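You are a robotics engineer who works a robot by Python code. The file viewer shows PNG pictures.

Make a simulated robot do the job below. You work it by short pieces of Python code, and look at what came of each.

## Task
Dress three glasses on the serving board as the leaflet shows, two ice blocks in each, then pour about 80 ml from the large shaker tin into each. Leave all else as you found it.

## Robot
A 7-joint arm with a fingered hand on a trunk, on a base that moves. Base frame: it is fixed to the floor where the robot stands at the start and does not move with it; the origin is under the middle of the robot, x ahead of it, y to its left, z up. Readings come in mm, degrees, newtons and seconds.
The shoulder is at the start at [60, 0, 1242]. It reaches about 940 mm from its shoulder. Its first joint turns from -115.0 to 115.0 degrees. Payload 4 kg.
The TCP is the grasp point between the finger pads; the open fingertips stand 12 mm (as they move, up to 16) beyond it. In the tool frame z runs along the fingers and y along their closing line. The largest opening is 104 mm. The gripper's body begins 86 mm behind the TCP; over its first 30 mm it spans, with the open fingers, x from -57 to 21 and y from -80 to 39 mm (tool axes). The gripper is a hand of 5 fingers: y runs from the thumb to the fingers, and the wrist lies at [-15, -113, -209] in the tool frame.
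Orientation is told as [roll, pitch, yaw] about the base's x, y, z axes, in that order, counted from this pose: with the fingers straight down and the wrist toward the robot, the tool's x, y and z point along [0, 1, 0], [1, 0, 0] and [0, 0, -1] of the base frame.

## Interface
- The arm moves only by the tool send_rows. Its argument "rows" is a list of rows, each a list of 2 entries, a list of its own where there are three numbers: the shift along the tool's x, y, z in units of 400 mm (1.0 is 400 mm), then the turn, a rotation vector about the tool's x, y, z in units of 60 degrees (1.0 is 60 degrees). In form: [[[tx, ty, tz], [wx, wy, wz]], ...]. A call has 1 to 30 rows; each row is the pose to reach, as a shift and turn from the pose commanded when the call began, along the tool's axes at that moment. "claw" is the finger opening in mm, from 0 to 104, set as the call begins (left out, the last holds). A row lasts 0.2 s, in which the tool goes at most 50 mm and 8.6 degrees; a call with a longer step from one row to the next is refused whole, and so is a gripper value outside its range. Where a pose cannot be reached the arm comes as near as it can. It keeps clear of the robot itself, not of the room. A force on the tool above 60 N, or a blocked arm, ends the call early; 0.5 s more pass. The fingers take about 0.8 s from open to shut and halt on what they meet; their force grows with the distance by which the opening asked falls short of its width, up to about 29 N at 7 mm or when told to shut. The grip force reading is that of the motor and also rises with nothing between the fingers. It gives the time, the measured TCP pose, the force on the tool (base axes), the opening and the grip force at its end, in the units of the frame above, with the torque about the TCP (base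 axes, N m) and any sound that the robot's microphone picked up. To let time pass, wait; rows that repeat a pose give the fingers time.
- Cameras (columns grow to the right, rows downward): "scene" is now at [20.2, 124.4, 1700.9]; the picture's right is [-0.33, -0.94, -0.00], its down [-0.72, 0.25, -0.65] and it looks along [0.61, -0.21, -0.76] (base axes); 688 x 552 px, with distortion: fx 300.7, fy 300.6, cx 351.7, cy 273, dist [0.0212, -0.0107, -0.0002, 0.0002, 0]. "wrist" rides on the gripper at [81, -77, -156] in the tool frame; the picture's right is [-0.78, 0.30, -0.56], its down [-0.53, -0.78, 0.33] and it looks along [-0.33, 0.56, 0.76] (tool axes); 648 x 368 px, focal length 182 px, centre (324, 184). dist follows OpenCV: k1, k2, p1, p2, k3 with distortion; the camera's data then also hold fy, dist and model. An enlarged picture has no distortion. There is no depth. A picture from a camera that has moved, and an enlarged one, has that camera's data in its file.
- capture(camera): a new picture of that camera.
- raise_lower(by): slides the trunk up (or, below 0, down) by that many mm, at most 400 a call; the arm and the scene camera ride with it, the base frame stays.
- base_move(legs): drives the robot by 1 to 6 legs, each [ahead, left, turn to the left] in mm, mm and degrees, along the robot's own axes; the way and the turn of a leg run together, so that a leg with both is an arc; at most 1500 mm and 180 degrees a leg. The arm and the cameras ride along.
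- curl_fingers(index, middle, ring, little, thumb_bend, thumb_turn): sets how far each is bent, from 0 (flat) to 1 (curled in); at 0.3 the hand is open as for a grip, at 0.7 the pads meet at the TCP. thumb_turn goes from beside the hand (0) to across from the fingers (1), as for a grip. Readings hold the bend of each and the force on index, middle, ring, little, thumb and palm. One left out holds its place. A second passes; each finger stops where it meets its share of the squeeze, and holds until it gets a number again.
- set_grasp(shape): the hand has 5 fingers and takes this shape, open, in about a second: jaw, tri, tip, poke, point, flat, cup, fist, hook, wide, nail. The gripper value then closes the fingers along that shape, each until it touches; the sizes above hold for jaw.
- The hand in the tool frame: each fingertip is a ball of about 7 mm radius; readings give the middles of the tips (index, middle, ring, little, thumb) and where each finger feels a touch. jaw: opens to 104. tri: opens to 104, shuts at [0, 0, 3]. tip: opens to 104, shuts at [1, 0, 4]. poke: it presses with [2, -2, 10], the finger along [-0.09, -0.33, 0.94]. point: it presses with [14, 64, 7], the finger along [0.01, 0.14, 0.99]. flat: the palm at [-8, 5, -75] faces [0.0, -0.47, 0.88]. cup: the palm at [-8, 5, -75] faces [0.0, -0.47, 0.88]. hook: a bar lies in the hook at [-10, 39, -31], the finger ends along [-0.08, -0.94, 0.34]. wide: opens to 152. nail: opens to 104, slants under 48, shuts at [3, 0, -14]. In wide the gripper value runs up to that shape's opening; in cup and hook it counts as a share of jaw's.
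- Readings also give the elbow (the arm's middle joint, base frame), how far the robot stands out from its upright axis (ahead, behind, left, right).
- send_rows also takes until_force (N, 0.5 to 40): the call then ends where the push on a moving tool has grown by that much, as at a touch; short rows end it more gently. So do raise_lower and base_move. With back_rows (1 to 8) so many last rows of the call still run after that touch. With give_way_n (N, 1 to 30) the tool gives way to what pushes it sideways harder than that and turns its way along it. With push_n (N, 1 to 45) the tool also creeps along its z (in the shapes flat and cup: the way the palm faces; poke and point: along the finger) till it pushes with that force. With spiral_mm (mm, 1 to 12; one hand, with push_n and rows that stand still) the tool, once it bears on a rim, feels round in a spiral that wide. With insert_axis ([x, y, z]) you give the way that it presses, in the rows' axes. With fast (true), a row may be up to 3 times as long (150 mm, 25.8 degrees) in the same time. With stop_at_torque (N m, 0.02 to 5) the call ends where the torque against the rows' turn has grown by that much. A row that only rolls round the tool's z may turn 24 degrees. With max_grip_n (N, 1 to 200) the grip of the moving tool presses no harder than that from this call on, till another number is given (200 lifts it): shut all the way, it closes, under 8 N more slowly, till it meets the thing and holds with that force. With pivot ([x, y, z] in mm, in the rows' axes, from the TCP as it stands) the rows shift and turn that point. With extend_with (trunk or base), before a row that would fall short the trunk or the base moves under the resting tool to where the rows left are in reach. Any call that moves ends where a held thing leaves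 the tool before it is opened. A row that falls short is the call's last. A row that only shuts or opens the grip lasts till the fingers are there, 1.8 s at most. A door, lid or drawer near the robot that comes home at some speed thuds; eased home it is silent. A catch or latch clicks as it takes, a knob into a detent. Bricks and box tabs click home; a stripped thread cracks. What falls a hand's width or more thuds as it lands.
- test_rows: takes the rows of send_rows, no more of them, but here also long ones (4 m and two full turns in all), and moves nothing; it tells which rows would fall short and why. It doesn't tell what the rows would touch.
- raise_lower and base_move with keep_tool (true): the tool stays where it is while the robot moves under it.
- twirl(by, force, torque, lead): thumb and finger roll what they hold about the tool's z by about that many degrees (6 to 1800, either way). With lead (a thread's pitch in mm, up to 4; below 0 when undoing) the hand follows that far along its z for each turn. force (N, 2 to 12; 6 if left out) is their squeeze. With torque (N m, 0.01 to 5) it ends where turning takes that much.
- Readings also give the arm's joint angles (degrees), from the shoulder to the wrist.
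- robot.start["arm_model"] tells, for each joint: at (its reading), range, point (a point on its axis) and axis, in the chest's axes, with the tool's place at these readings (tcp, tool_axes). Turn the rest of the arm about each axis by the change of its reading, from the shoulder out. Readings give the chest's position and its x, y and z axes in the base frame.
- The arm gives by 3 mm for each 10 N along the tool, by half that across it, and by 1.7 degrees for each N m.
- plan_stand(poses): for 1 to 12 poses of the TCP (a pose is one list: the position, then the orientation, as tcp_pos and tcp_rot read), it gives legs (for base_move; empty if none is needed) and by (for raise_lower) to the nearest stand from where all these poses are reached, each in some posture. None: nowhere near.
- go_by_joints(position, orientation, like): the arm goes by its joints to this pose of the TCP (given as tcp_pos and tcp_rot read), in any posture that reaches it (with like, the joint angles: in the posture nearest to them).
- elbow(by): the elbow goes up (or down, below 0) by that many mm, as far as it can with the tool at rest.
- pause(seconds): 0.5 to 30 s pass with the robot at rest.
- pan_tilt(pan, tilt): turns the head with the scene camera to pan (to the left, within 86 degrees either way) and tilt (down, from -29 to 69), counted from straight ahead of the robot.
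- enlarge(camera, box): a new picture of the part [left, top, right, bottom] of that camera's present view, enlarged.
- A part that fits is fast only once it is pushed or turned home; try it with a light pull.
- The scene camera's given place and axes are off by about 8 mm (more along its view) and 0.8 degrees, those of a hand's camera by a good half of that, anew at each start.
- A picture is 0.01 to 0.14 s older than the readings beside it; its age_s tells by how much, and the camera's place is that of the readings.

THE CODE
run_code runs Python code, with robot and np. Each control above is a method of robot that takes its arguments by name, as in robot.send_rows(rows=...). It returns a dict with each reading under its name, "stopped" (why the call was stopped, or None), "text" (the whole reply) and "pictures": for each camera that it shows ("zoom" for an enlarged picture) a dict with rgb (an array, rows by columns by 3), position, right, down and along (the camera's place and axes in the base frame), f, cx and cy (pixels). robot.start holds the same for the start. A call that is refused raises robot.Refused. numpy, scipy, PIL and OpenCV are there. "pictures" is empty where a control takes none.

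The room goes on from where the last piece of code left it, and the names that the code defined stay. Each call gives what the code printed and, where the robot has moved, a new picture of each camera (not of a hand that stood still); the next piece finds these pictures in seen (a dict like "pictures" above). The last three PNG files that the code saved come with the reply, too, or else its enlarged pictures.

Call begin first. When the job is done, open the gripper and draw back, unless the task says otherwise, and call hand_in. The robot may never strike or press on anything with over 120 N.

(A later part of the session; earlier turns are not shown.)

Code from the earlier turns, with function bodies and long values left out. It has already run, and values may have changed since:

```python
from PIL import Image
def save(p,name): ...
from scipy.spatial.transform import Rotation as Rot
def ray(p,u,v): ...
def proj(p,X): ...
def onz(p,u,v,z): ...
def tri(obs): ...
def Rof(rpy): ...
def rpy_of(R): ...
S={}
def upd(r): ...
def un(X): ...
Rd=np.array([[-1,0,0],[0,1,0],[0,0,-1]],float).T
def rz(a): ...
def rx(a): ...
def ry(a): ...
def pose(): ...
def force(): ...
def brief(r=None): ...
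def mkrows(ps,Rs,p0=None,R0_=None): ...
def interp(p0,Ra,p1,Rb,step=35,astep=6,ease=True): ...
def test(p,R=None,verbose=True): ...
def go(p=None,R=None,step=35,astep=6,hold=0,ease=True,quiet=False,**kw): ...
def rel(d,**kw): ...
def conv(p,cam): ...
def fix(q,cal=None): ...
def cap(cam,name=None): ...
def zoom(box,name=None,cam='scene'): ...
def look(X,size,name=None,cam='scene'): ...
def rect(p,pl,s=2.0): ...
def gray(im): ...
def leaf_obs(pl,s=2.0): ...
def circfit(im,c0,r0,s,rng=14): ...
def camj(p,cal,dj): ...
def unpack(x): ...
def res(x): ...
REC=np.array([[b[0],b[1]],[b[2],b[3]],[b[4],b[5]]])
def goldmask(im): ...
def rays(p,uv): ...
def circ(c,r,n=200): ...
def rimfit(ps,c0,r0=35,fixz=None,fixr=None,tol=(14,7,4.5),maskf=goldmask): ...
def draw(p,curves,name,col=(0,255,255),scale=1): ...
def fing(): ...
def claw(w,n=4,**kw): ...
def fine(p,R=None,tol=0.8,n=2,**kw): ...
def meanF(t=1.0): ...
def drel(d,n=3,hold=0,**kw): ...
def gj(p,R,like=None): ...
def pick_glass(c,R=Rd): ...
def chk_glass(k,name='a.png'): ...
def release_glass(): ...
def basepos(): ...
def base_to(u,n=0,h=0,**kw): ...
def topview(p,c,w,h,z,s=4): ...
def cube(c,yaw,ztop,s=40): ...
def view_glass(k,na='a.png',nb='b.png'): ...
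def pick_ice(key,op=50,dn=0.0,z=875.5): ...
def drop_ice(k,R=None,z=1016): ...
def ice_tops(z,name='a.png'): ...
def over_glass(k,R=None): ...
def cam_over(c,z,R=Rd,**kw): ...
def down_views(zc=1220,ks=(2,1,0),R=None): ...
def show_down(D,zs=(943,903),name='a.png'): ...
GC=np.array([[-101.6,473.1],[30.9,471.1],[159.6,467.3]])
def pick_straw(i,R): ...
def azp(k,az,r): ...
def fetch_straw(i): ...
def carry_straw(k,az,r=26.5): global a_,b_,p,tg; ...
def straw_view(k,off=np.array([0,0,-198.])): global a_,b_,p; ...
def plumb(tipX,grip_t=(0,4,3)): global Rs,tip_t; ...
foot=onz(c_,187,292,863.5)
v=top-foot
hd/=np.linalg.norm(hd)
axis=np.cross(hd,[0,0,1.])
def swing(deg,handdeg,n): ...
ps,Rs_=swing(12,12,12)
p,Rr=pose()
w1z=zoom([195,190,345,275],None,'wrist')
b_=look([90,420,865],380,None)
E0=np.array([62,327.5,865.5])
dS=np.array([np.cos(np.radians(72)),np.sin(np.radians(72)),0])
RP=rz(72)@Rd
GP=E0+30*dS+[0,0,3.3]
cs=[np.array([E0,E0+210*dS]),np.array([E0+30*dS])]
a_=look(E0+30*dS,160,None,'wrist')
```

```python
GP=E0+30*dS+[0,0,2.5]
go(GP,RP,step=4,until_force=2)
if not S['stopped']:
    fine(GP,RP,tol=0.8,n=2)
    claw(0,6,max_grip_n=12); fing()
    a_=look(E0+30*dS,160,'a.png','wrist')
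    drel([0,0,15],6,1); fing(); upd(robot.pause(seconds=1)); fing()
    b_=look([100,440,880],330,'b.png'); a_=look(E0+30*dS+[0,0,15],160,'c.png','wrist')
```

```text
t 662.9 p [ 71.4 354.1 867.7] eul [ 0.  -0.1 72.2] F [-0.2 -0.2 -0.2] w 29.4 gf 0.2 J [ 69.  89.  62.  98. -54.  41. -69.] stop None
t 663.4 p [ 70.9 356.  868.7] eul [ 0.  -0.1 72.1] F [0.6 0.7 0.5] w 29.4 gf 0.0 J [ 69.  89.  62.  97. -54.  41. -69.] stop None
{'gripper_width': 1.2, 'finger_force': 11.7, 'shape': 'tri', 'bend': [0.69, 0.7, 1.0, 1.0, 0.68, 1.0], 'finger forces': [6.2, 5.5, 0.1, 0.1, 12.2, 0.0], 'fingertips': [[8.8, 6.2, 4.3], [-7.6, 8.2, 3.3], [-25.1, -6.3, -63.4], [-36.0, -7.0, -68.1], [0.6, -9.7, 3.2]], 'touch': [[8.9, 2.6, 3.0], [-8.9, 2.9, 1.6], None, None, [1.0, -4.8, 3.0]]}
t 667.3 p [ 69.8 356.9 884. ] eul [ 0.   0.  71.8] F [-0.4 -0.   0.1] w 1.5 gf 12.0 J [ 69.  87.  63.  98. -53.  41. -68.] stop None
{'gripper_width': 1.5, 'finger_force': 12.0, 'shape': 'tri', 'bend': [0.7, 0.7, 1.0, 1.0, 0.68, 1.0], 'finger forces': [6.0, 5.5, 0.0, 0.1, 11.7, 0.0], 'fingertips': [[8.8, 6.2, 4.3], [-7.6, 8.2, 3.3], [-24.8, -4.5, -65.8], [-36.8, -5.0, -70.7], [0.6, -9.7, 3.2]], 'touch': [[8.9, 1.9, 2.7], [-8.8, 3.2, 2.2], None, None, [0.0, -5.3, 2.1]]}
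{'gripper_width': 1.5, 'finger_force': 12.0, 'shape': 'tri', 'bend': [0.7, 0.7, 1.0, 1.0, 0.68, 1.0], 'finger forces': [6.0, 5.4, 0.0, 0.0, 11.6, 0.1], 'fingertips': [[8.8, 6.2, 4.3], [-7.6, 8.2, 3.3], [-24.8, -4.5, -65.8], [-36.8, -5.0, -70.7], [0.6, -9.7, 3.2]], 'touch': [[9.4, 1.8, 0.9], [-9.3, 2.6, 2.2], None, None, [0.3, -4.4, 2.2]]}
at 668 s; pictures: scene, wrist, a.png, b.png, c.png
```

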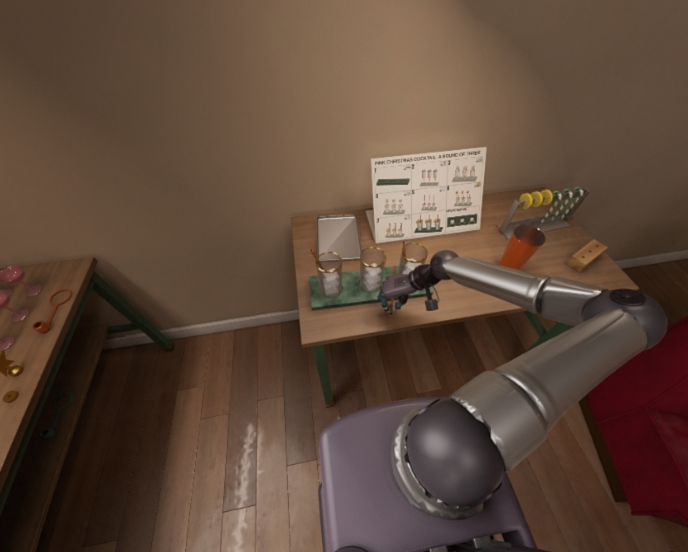

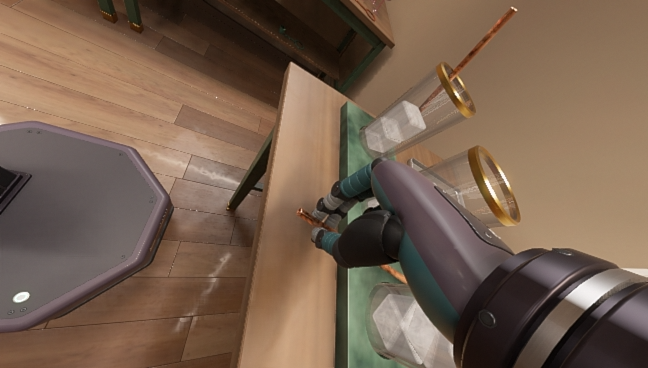

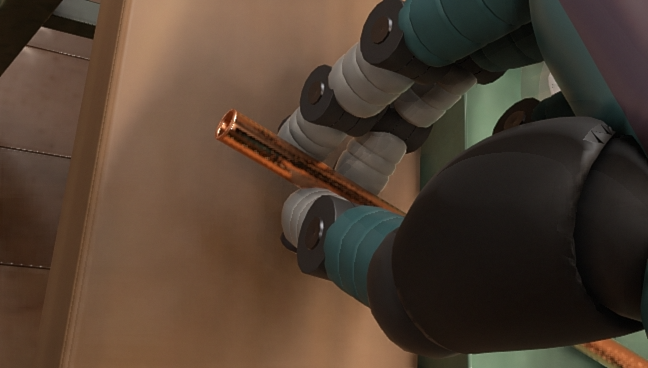

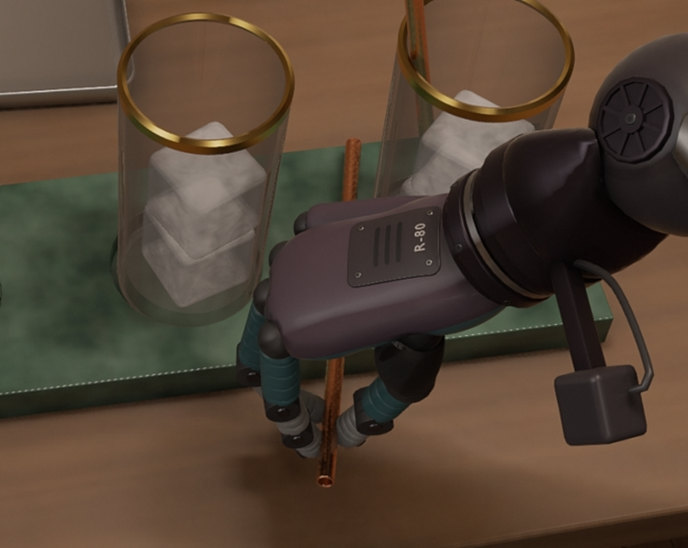

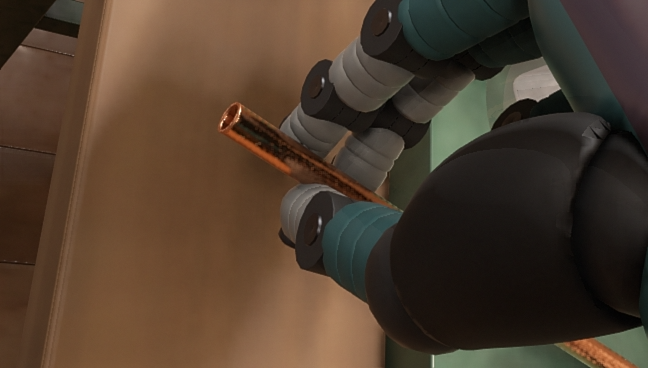

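```python
def on_sphere(pic,u,v,c,L,far=True):
    o,d=ray(pic,u,v); bq=d@(o-c); disc=bq*bq-((o-c)@(o-c)-L*L)
    return o+d*(-bq+(1 if far else -1)*np.sqrt(max(disc,0)))
print(onz(b_,353,141,865),onz(b_,353,141,875),onz(b_,353,141,881))
prev=a_
drel([0,0,20],6,1); upd(robot.pause(seconds=1)); fing()
b_=look([100,440,880],330,'b.png'); a_=look(E0+30*dS+[0,0,35],160,None,'wrist')
Image.fromarray(np.vstack([prev['rgb'],a_['rgb']])).save('c.png')
```

```text
[129.5 529.6 865. ] [126.2 521.9 875. ] [124.3 517.3 881. ]
t 669.9 p [ 70.9 356.7 904. ] eul [ 0.   0.1 71.8] F [ 0.2  0.7 -0.4] w 1.5 gf 11.7 J [ 70.  85.  65. 100. -51.  42. -67.] stop None
{'gripper_width': 1.5, 'finger_force': 11.4, 'shape': 'tri', 'bend': [0.7, 0.7, 1.0, 1.0, 0.68, 1.0], 'finger forces': [6.0, 5.5, 0.0, 0.1, 11.6, 0.0], 'fingertips': [[8.8, 6.2, 4.3], [-7.6, 8.2, 3.3], [-24.8, -4.5, -65.8], [-36.8, -5.0, -70.7], [0.6, -9.7, 3.2]], 'touch': [[9.0, 1.9, 1.8], [-8.7, 3.1, 2.3], None, None, [-0.3, -4.7, 2.3]]}
at 671 s; pictures: scene, wrist, b.png, c.png
```

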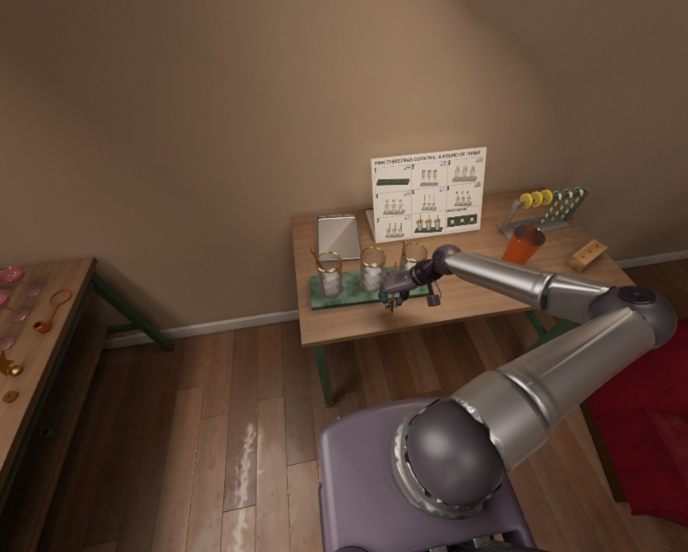

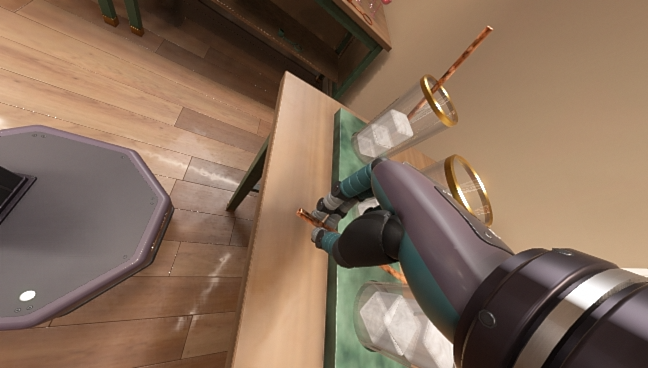

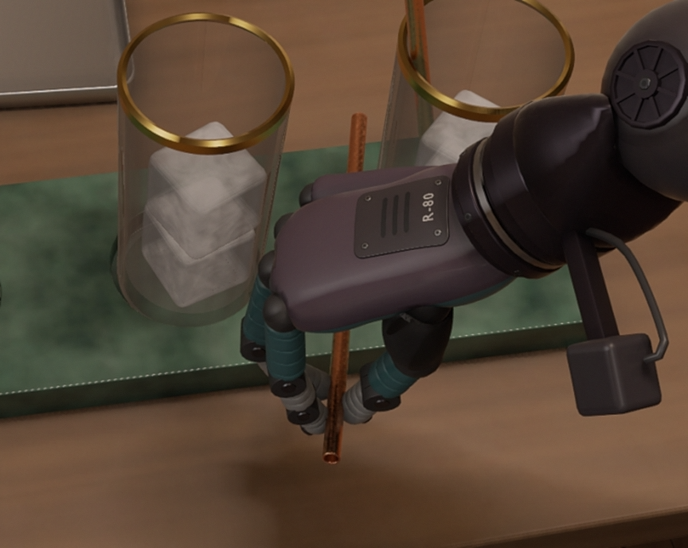

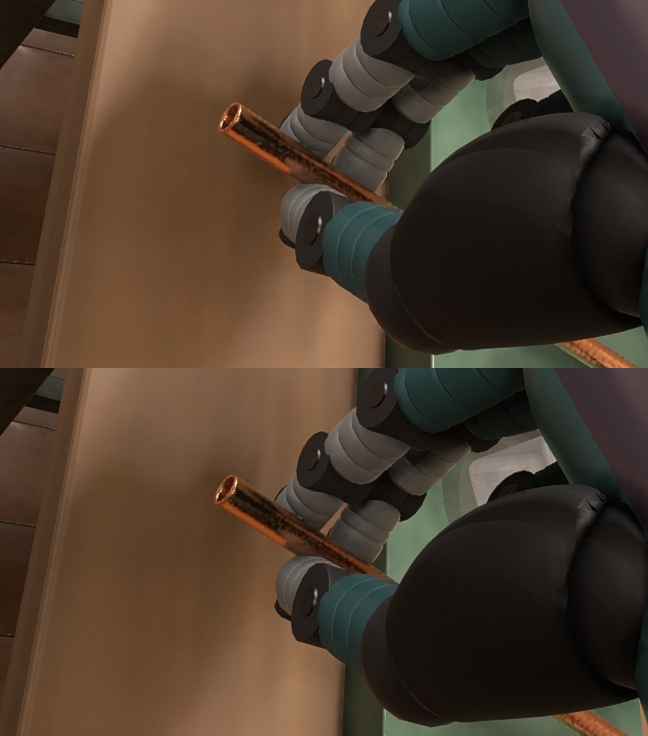

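```python
go([70,350,915],rz(81)@Rd,step=6,astep=2,quiet=True)
go([70,350,1130],rz(81)@Rd,step=15); fing()
def Rside(az): return rz(az-180)@ry(90)@Rd   # x up, fingers level, pointing to azimuth az
def testpath(way):
    p0,Ra=pose(); ps=[];Rs_=[]; pa,Rb=p0,Ra
    for p1,R1 in way:
        a,b=interp(pa,Rb,np.array(p1,float),R1,step=120,astep=20,ease=False); ps+=a;Rs_+=b; pa,Rb=np.array(p1,float),R1
    print(len(ps),robot.test_rows(rows=mkrows(ps,Rs_))['text'])
tg=azp(1,108,27.5)
testpath([([60,480,1280],rz(10)@Rd),([*tg,1280],Rside(100)),([*tg,1062],Rside(100))])
```

```text
t 676.7 p [  68.8  350.3 1130.2] eul [-0.4 -0.1 81.1] F [0.2 0.2 0.1] w 1.5 gf 11.9 J [ 74.  67.  89.  98. -35.  68. -66.] stop None
{'gripper_width': 1.5, 'finger_force': 11.9, 'shape': 'tri', 'bend': [0.7, 0.7, 1.0, 1.0, 0.68, 1.0], 'finger forces': [6.0, 5.4, 0.0, 0.0, 11.5, 0.0], 'fingertips': [[8.8, 6.2, 4.3], [-7.6, 8.2, 3.3], [-24.8, -4.5, -65.8], [-36.8, -5.0, -70.7], [0.6, -9.7, 3.2]], 'touch': [[9.2, 2.2, 1.1], [-9.0, 3.0, 2.1], None, None, [0.5, -4.7, 1.9]]}
12 every row is in reach
fingertips at the last pose, as now bent (base frame): [[352.0, 358.0, 1071.0], [353.0, 358.0, 1053.0], [307.0, 304.0, 1037.0], [304.0, 300.0, 1025.0], [338.0, 366.0, 1063.0]]
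at 677 s; pictures: scene, wrist
```

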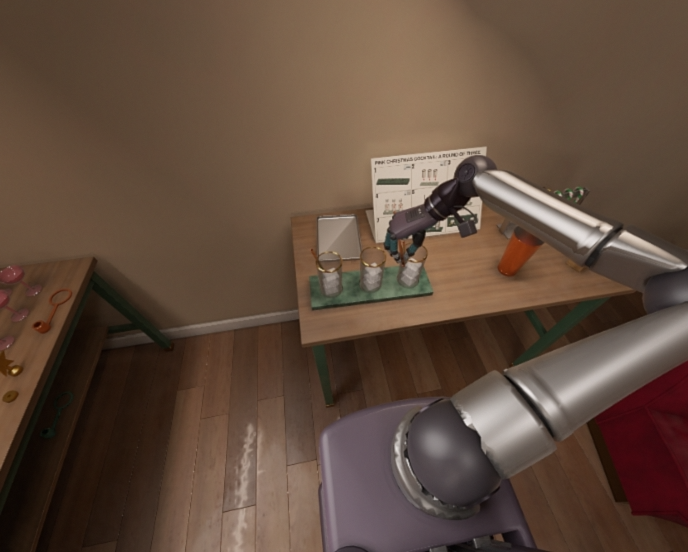

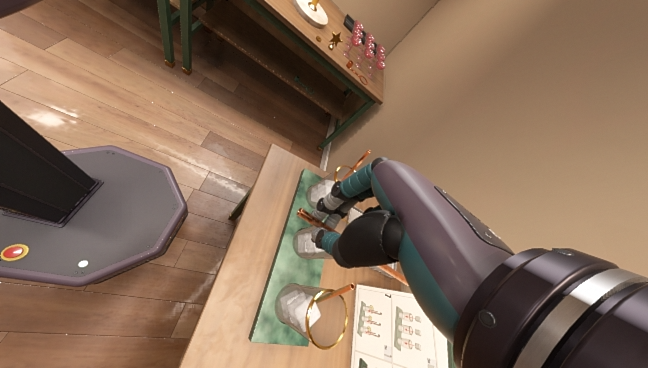

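```python
go([60,480,1280],rz(10)@Rd,step=20,astep=4); fing()
go([*tg,1280],Rside(100),step=20,astep=4); fing()
print(un(S['elbow']))
p,Rr=pose()
b_=look(p-[0,0,150],300,None); a_=look(p-[0,0,150],300,None,'wrist')
cs=[np.array([p+Rr@[30,0,2],p+Rr@[-180,0,2]])]
draw(a_,cs,'c.png'); draw(b_,cs,'b.png');
```

```text
t 681.3 p [  58.2  479.7 1279. ] eul [ 0.  -0.1 10.1] F [ 0.5 -0.4 -0.9] w 1.5 gf 12.4 J [ 60.  32.  71.  87. -32.  46.   2.] stop None
{'gripper_width': 1.5, 'finger_force': 12.4, 'shape': 'tri', 'bend': [0.7, 0.7, 1.0, 1.0, 0.68, 1.0], 'finger forces': [5.9, 5.4, 0.0, 0.0, 11.5, 0.0], 'fingertips': [[8.8, 6.2, 4.3], [-7.6, 8.2, 3.3], [-24.8, -4.5, -65.8], [-36.8, -5.0, -70.7], [0.6, -9.7, 3.2]], 'touch': [[8.8, 2.3, 1.6], [-9.4, 3.8, 2.5], None, None, [0.7, -4.8, 2.2]]}
t 683.3 p [  53.5  481.1 1280.3] eul [ 9.6 12.4 -0.1] F [-0.9 -0.7 -0.7] w 0.9 gf 12.3 J [ 69.  29.  74.  96. -26.  29.  13.] stop stopped in row 8: the held thing left the tool; the commanded pose is now the measured one heard:thud
  >> ['heard: thud', 'stopped in row 8: the held thing left the tool; the commanded pose is now the measured one']
{'gripper_width': 0.9, 'finger_force': 12.3, 'shape': 'tri', 'bend': [0.71, 0.72, 1.0, 1.0, 0.72, 1.0], 'finger forces': [0.0, 0.1, 0.0, 0.0, 0.0, 0.0], 'fingertips': [[7.6, 4.3, 3.1], [-8.5, 2.4, 2.2], [-24.8, -4.5, -65.8], [-36.8, -5.0, -70.7], [1.5, -4.5, 0.5]]}
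[ 163.6   -1.6 1541. ]
at 683 s; pictures: scene, wrist, c.png, b.png
```

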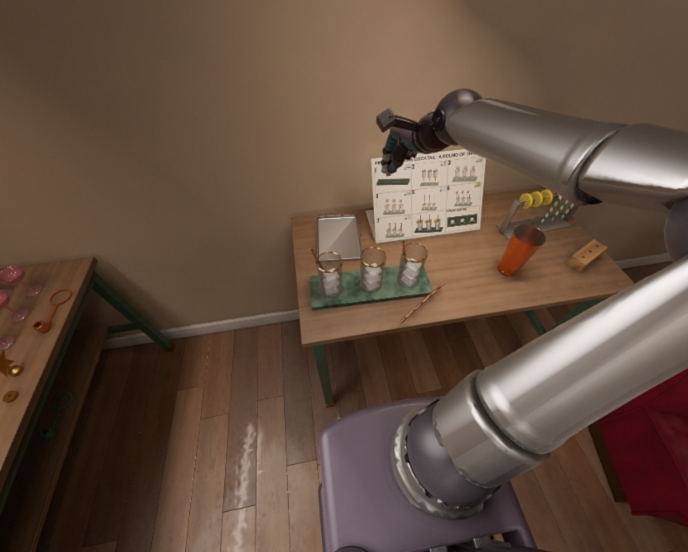

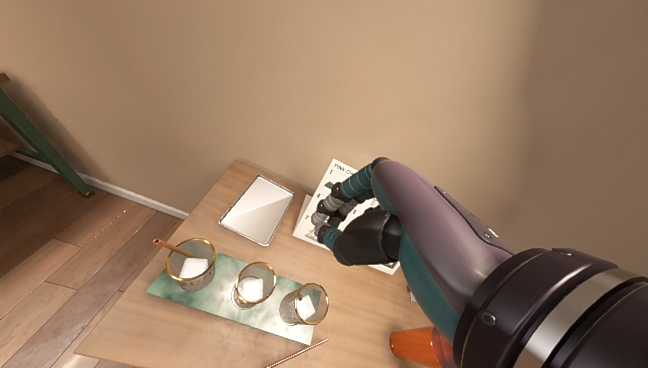

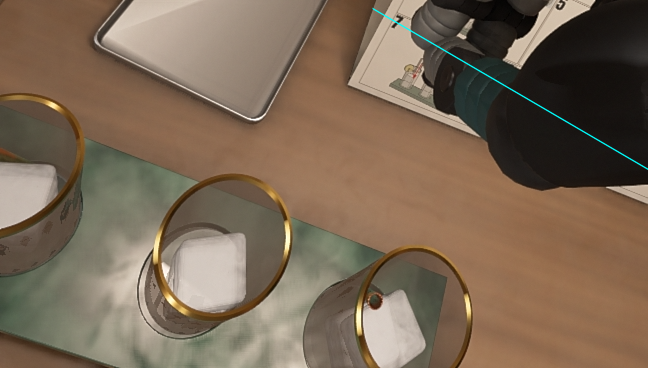

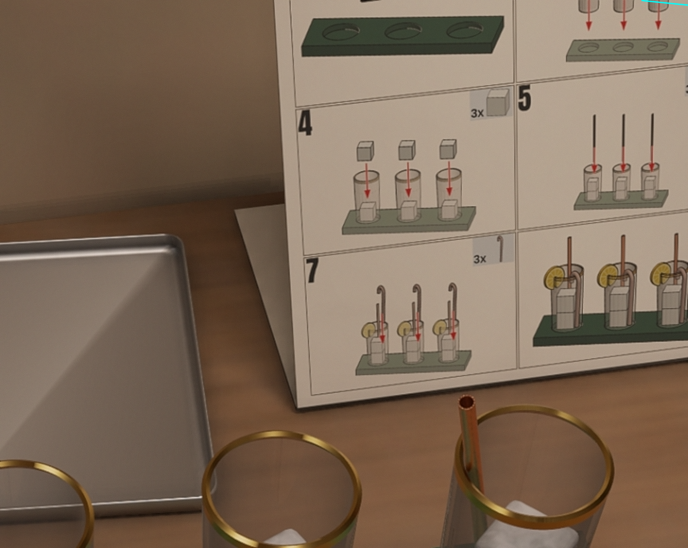

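```python
s0=look([170,380,845],380,None); upd(robot.pause(seconds=2)); s1=look([170,380,845],380,None)
Image.fromarray(np.hstack([topview(x,(180,390),280,200,844.5,2.5) for x in (s0,s1)])).save('a.png')
b_=look([30,470,950],420,'b.png')
GSs=[look([*REC[k],998],200) for k in range(3)]; GWs=[look([*REC[k],998],260,None,'wrist') for k in range(3)]
for k in range(3): rimfit([GSs[k],GWs[k]],[*GC[k],998.5],37.7,fixr=37.7)
```

```text
rim [-101.6  475.3  997.6   37.7] n [639, 611] rms 1.56
rim [ 31.2 472.4 997.2  37.7] n [622, 631] rms 1.41
rim [159.  468.3 997.3  37.7] n [631, 603] rms 1.49
at 686 s; pictures: scene, wrist, a.png, b.png
```

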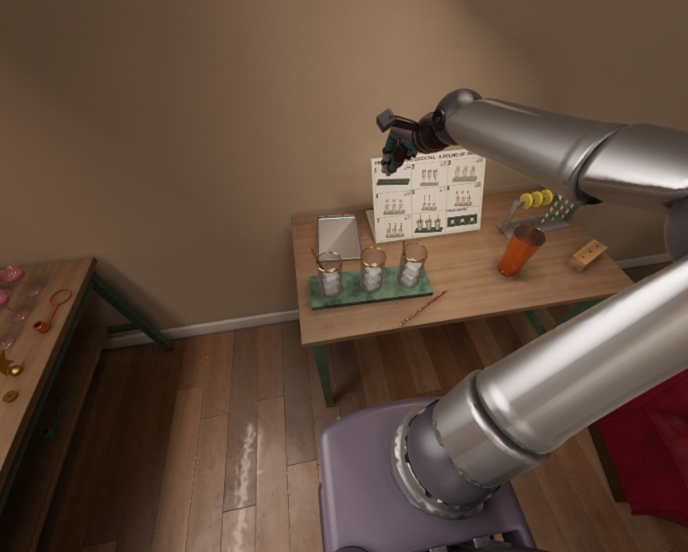

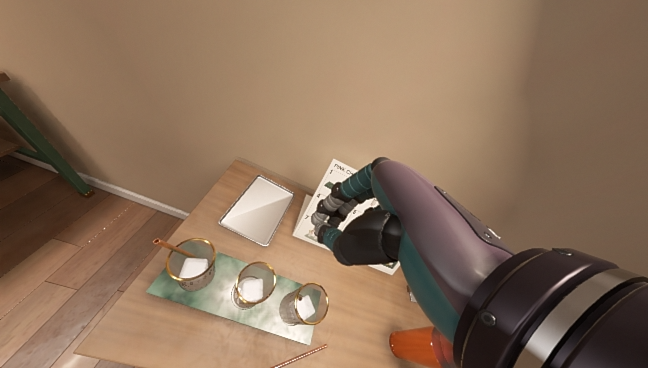

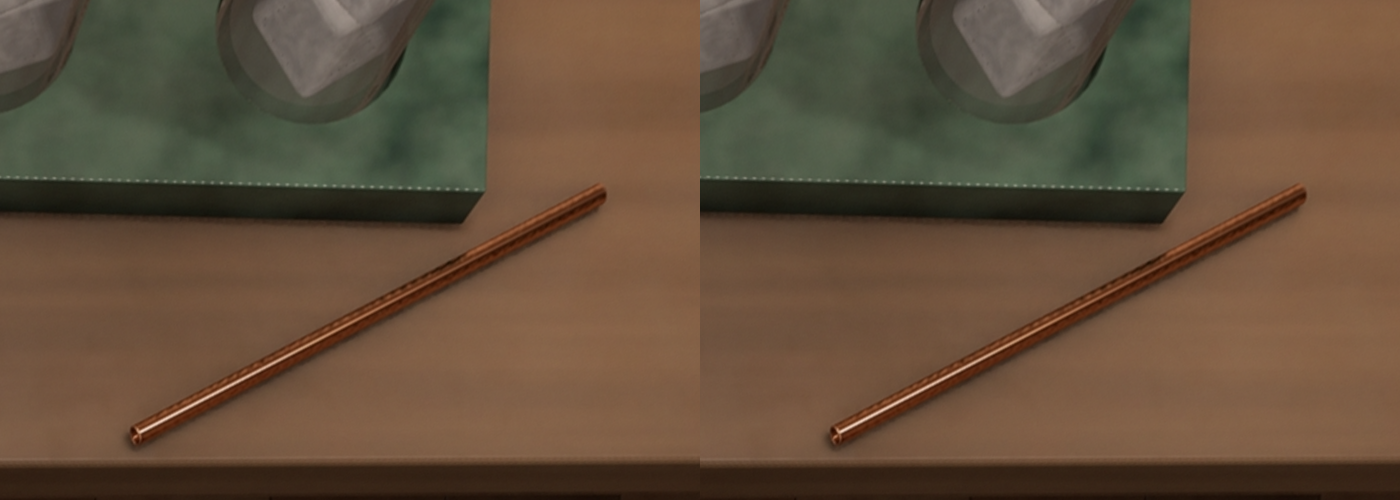

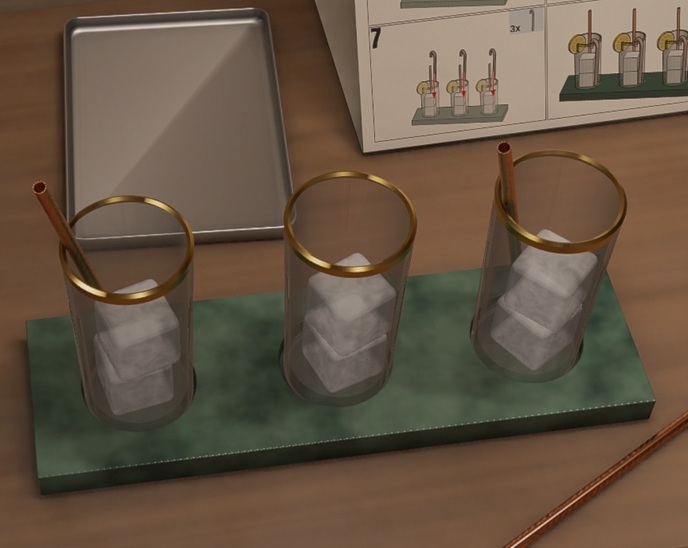

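```python
go([230,400,1180],rz(27.6)@Rd,step=25,quiet=True)
upd(robot.set_grasp(shape='nail')); fing()
claw(8,4,max_grip_n=30); fing(); p,Rr=pose(); n1=look(p+Rr@[0,0,-14],110,None,'wrist'); s1=look(p+Rr@[0,0,-14],130,None)
claw(18,4); fing(); n2=look(p+Rr@[0,0,-14],110,None,'wrist')
Image.fromarray(np.vstack([n1['rgb'],n2['rgb']])).save('a.png'); save(s1,'b.png')
w=look([187,364,844.5],480,None,'wrist')
Image.fromarray(topview(w,(180,390),280,200,844.5,2.5)).save('c.png')
```

```text
{'gripper_width': 92.8, 'finger_force': 0.1, 'shape': 'nail', 'bend': [0.33, 0.92, 0.96, 0.97, 0.33, 0.98], 'finger forces': [0.0, 0.1, 0.0, 0.0, 0.0, 0.0], 'fingertips': [[0.9, 54.9, 3.5], [-8.5, -5.3, -44.3], [-24.9, -7.1, -56.3], [-35.2, -8.2, -62.9], [0.3, -56.2, 3.4]]}
{'gripper_width': 8.6, 'finger_force': 0.1, 'shape': 'nail', 'bend': [0.74, 0.93, 0.95, 0.96, 0.5, 1.0], 'finger forces': [0.0, 0.0, 0.0, 0.1, 0.0, 0.0], 'fingertips': [[3.2, 10.8, -12.5], [-8.5, -4.4, -47.9], [-25.0, -7.3, -55.0], [-35.4, -8.0, -60.7], [2.6, -12.0, -15.2]]}
{'gripper_width': 17.4, 'finger_force': 0.0, 'shape': 'nail', 'bend': [0.72, 0.93, 0.95, 0.96, 0.5, 1.0], 'finger forces': [0.0, 0.1, 0.1, 0.0, 0.0, 0.0], 'fingertips': [[3.1, 16.7, -12.6], [-8.5, -4.4, -47.9], [-25.0, -7.3, -55.0], [-35.4, -8.0, -60.7], [2.6, -16.8, -14.9]]}
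at 694 s; pictures: scene, wrist, a.png, b.png, c.png
```

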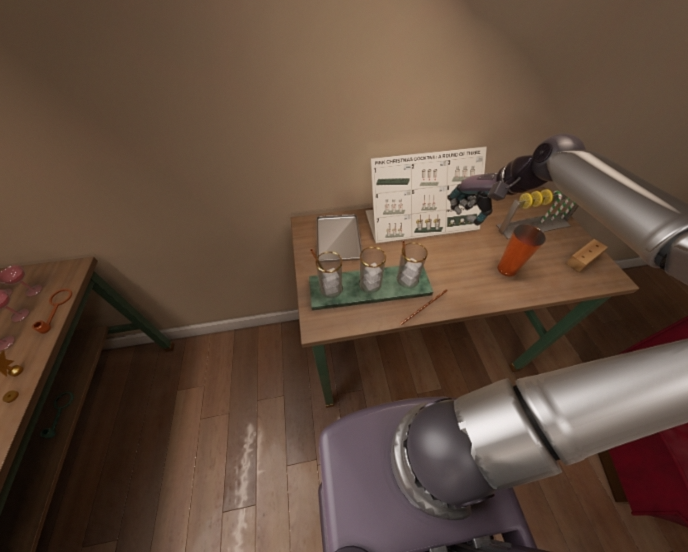

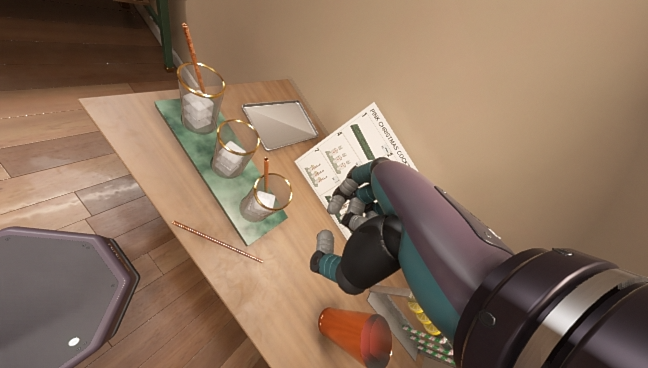

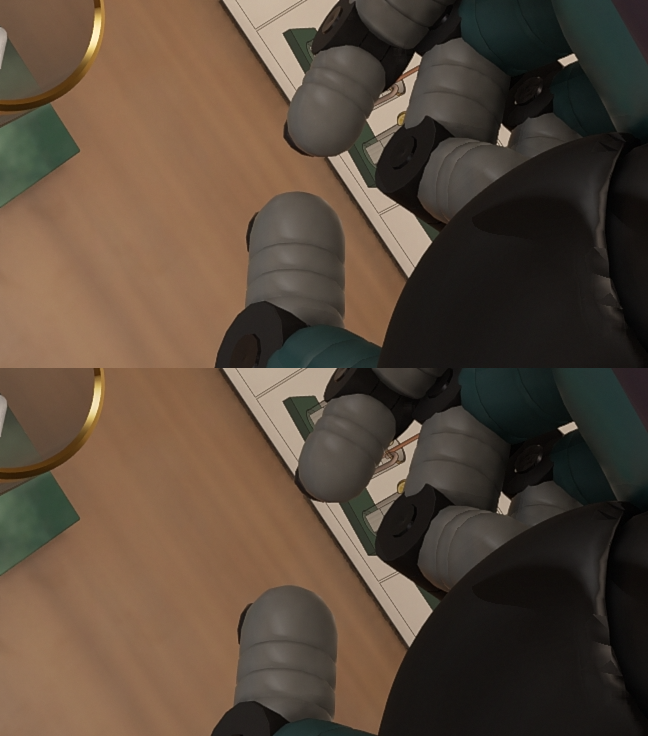

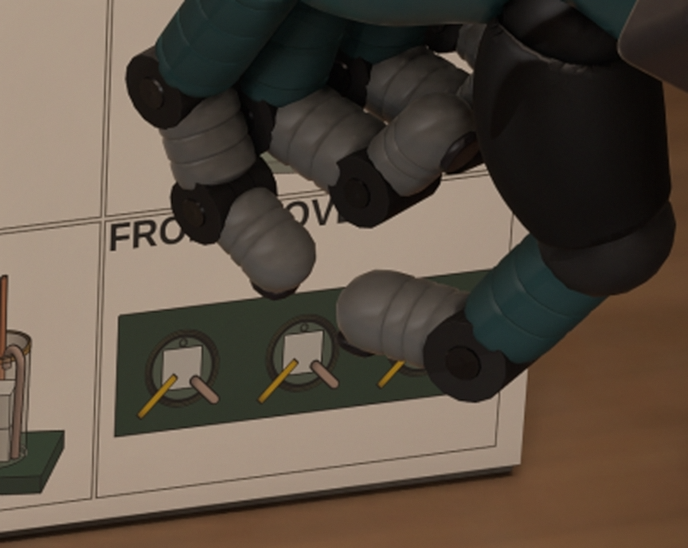

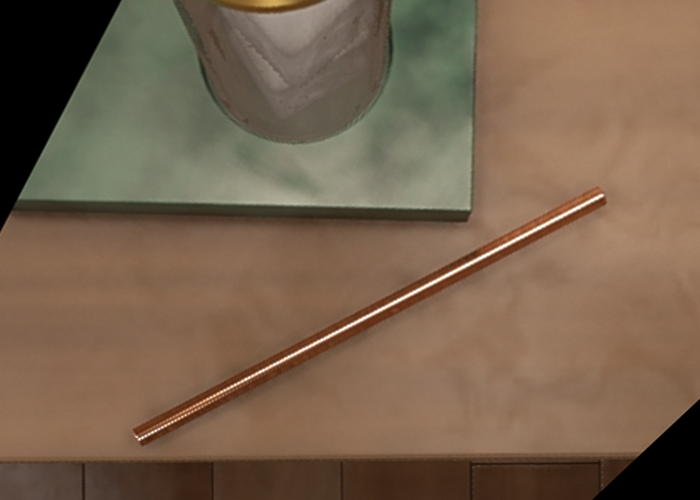

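```python
EL=np.array([94.9,315.4,844.5]); ER=np.array([280.5,412.2,844.5]); dS=(ER-EL)/np.linalg.norm(ER-EL); azS=np.degrees(np.arctan2(dS[1],dS[0])); print(azS)
RP=rz(azS)@Rd; mid=(EL+ER)/2
GP=mid-RP@np.array([2.9,0,0]); GP[2]=862
go([GP[0],GP[1]-10,960],RP,step=25,quiet=True)
fine(GP,RP,step=12)
a_=look(mid,160,None,'wrist'); draw(a_,[np.array([EL,ER]),np.array([mid])],'a.png'); b_=look(mid+[0,0,20],200,'b.png')
```

```text
27.54437083141748
t 700.3 p [191.1 364.5 862.2] eul [-0.2 -0.1 27.8] F [ 0.1 -0.2 -0.7] w 17.4 gf 0.0 J [ 75.  78.  49. 100. -56.  12. -35.] stop None
at 700 s; pictures: scene, wrist, a.png, b.png
```

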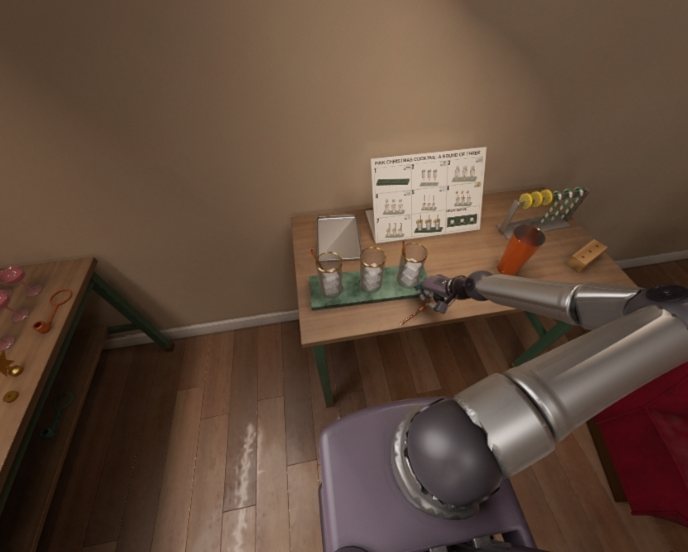

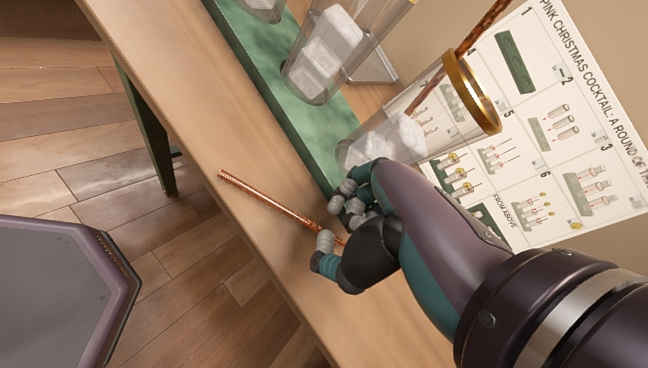

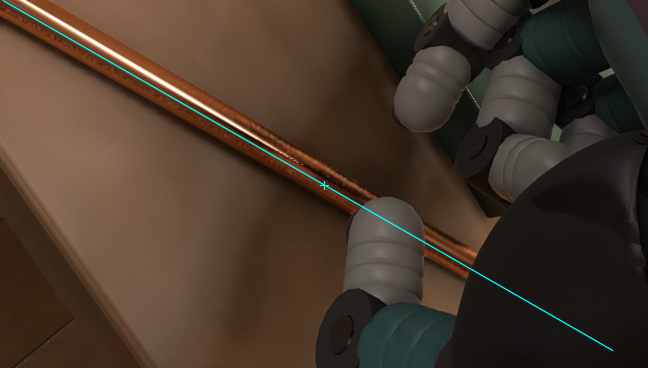

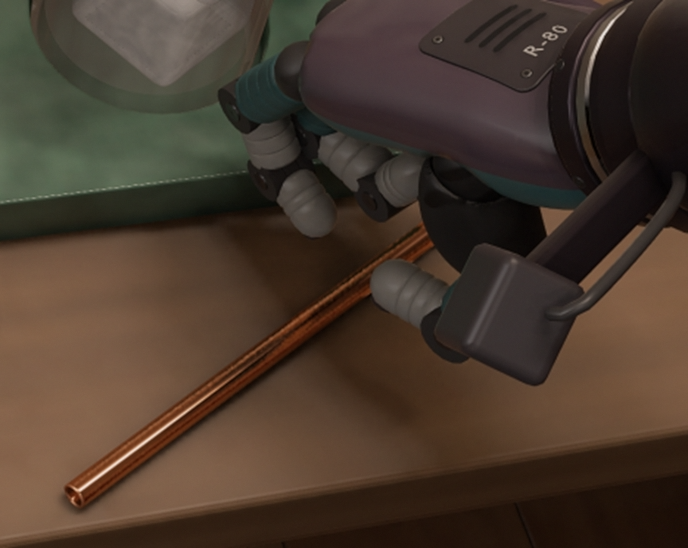

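```python
go([GP[0],GP[1],832],RP,step=2.5,until_force=2.0,ease=False); fing()
a_=look(mid,160,'a.png','wrist'); b_=look(mid+[0,0,10],160,'b.png')
```

```text
t 703.1 p [192.1 365.5 841.3] eul [ 0.7  0.1 27.6] F [ 0.1 -0.2  0.5] w 17.7 gf 0.1 J [ 75.  81.  48.  99. -56.  11. -36.] stop stopped in row 12: the force on the tool changed by as much as was asked; the commanded pose now lies on the row's line, as far along as the tool got
  >> ["stopped in row 12: the force on the tool changed by as much as was asked; the commanded pose now lies on the row's line, as far along as the tool got"]
{'gripper_width': 17.7, 'finger_force': 0.1, 'shape': 'nail', 'bend': [0.72, 0.93, 0.95, 0.96, 0.5, 1.0], 'finger forces': [0.0, 0.0, 0.0, 0.1, 0.0, 0.0], 'fingertips': [[2.6, 16.0, -14.8], [-8.5, -4.4, -47.9], [-25.0, -7.3, -55.0], [-35.4, -8.0, -60.7], [2.6, -16.8, -14.9]]}
at 703 s; pictures: scene, wrist, a.png, b.png
```

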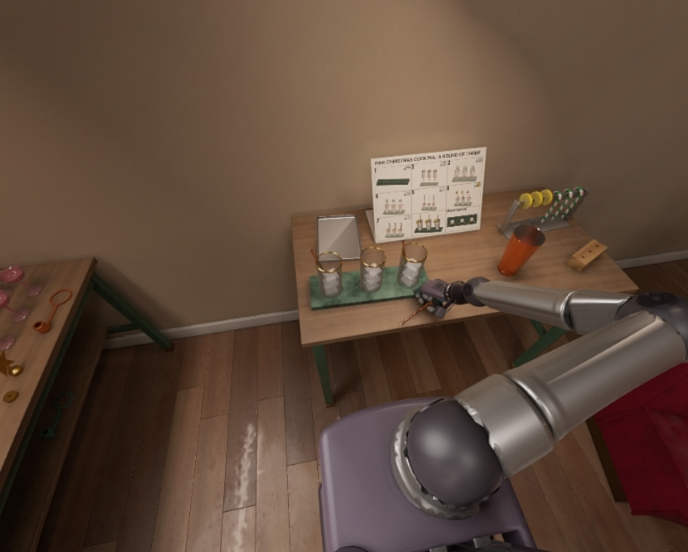

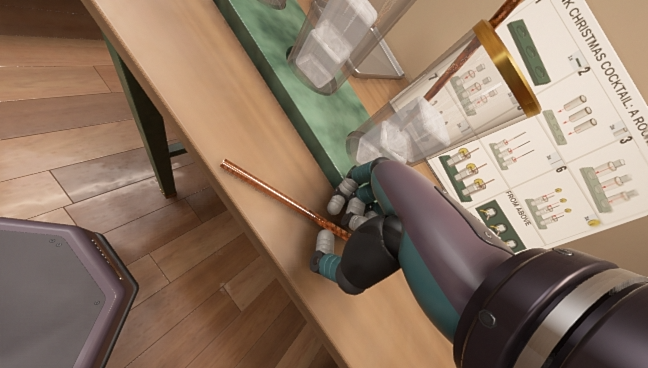

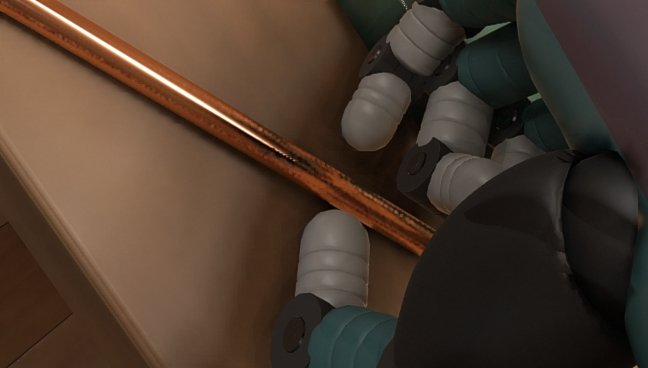

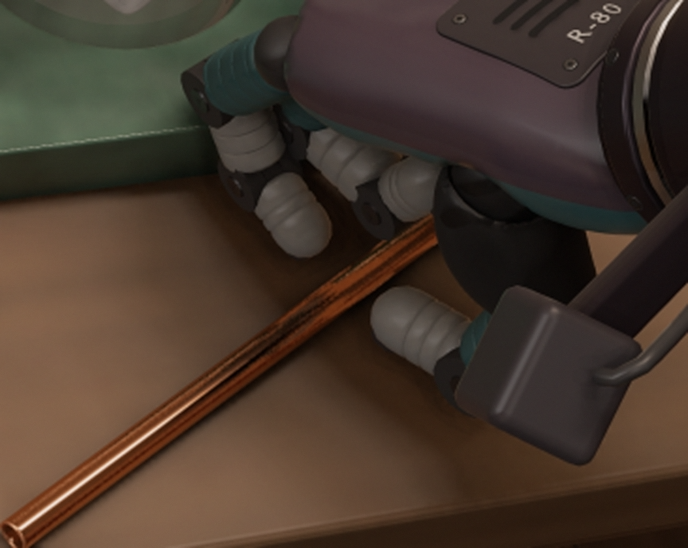

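```python
r=upd(robot.send_rows(rows=[[[0,0,0],[0,0,0]]]*6,push_n=3)); brief(); fing(); print(r['wrist_torque'], un(r['wrist_torque'])*1000)
a_=look(mid,160,'a.png','wrist'); b_=look(mid+[-15,25,10],130,'b.png')
```

```text
t 704.6 p [192.2 365.8 841. ] eul [ 0.8 -0.1 27.7] F [-1.5 -3.3  3.2] w 17.7 gf 0.0 J [ 75.  82.  48.  98. -56.  11. -37.] stop None
{'gripper_width': 17.7, 'finger_force': 0.0, 'shape': 'nail', 'bend': [0.72, 0.93, 0.95, 0.96, 0.5, 1.0], 'finger forces': [4.8, 0.0, 0.1, 0.0, 0.0, 0.0], 'fingertips': [[2.6, 16.0, -14.8], [-8.5, -4.4, -47.9], [-25.0, -7.3, -55.0], [-35.4, -8.0, -60.7], [2.6, -16.8, -14.9]], 'touch': [[-1.3, 42.2, -21.7], None, None, None, None]}
[0.16, -0.08, 0.12] [172.9  46.  120. ]
at 705 s; pictures: scene, wrist, a.png, b.png
```

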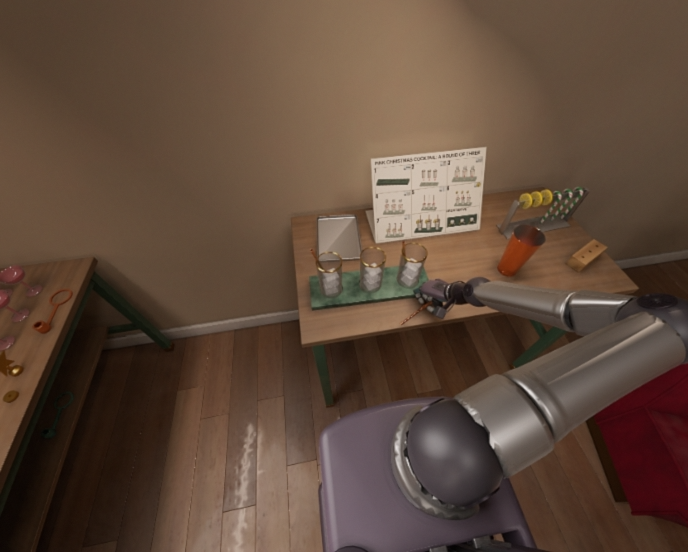

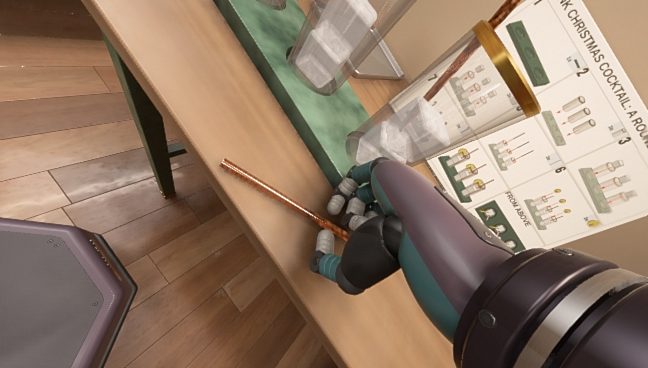

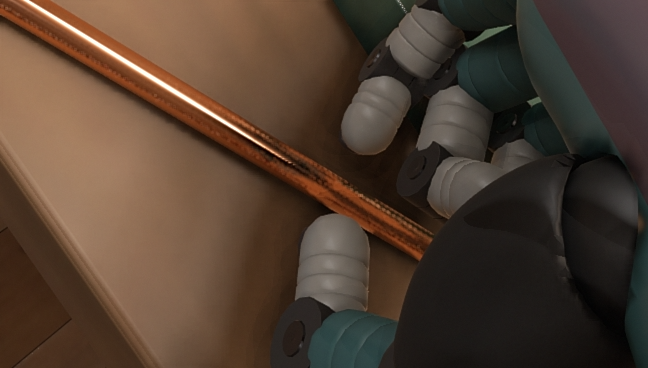

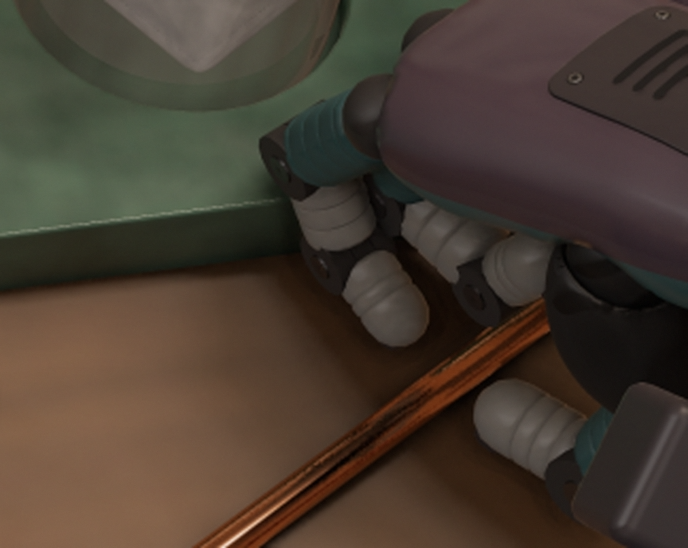

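```python
drel([0,-1,12],3)
claw(14,4); fing()
GP=mid-9*dS-RP@np.array([2.9,1.5,0]); GP[2]=850
fine(GP,RP,step=5,tol=0.7)
go([GP[0],GP[1],830],RP,step=2.5,until_force=2.0,ease=False); fing()
r=upd(robot.send_rows(rows=[[[0,0,0],[0,0,0]]]*6,push_n=3)); brief(); fing()
a_=look(mid,160,'a.png','wrist'); b_=look(mid+[-15,15,10],130,'b.png')
```

```text
t 705.8 p [192.1 364.3 850.7] eul [ 0.5  0.1 27.6] F [-0.3  0.2 -1. ] w 18.7 gf 0.0 J [ 75.  80.  48. 100. -56.  12. -36.] stop None
{'gripper_width': 13.5, 'finger_force': 0.1, 'shape': 'nail', 'bend': [0.73, 0.93, 0.95, 0.96, 0.5, 1.0], 'finger forces': [0.0, 0.1, 0.0, 0.0, 0.1, 0.0], 'fingertips': [[3.3, 13.9, -14.1], [-8.5, -4.4, -47.9], [-25.3, -7.6, -55.9], [-36.5, -7.4, -61.6], [2.8, -15.1, -14.7]]}
t 709.5 p [183.5 361.5 849.5] eul [ 0.   0.  27.7] F [ 0.3 -1.1 -0.2] w 13.5 gf 0.1 J [ 73.  78.  46. 101. -56.   9. -34.] stop None
t 711.8 p [182.3 357.7 833.7] eul [ 0.1  0.  27.7] F [-0.1  0.4  1.3] w 13.6 gf 0.2 J [ 73.  80.  44. 100. -56.   8. -35.] stop stopped in row 8: the force on the tool changed by as much as was asked; the commanded pose now lies on the row's line, as far along as the tool got
  >> ["stopped in row 8: the force on the tool changed by as much as was asked; the commanded pose now lies on the row's line, as far along as the tool got"]
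{'gripper_width': 13.6, 'finger_force': 0.2, 'shape': 'nail', 'bend': [0.73, 0.93, 0.95, 0.96, 0.5, 1.0], 'finger forces': [0.5, 0.1, 0.1, 0.1, 0.0, 0.0], 'fingertips': [[3.3, 13.9, -14.1], [-8.5, -4.4, -47.9], [-25.3, -7.6, -55.9], [-36.5, -7.4, -61.6], [2.8, -15.1, -14.7]], 'touch': [[6.8, 9.7, -6.6], None, None, None, None]}
t 713.4 p [182.5 357.8 833.3] eul [ 0.2  0.  27.6] F [-0.9 -0.   2.6] w 14.1 gf 0.1 J [ 73.  80.  44. 100. -56.   8. -35.] stop None
{'gripper_width': 14.1, 'finger_force': 0.1, 'shape': 'nail', 'bend': [0.73, 0.93, 0.95, 0.96, 0.5, 1.0], 'finger forces': [2.5, 0.0, 0.0, 0.1, 0.0, 0.0], 'fingertips': [[3.3, 13.9, -14.1], [-8.5, -4.4, -47.9], [-25.3, -7.6, -55.9], [-36.5, -7.4, -61.6], [2.8, -15.1, -14.7]], 'touch': [[5.6, 13.7, -6.8], None, None, None, None]}
at 713 s; pictures: scene, wrist, a.png, b.png
```

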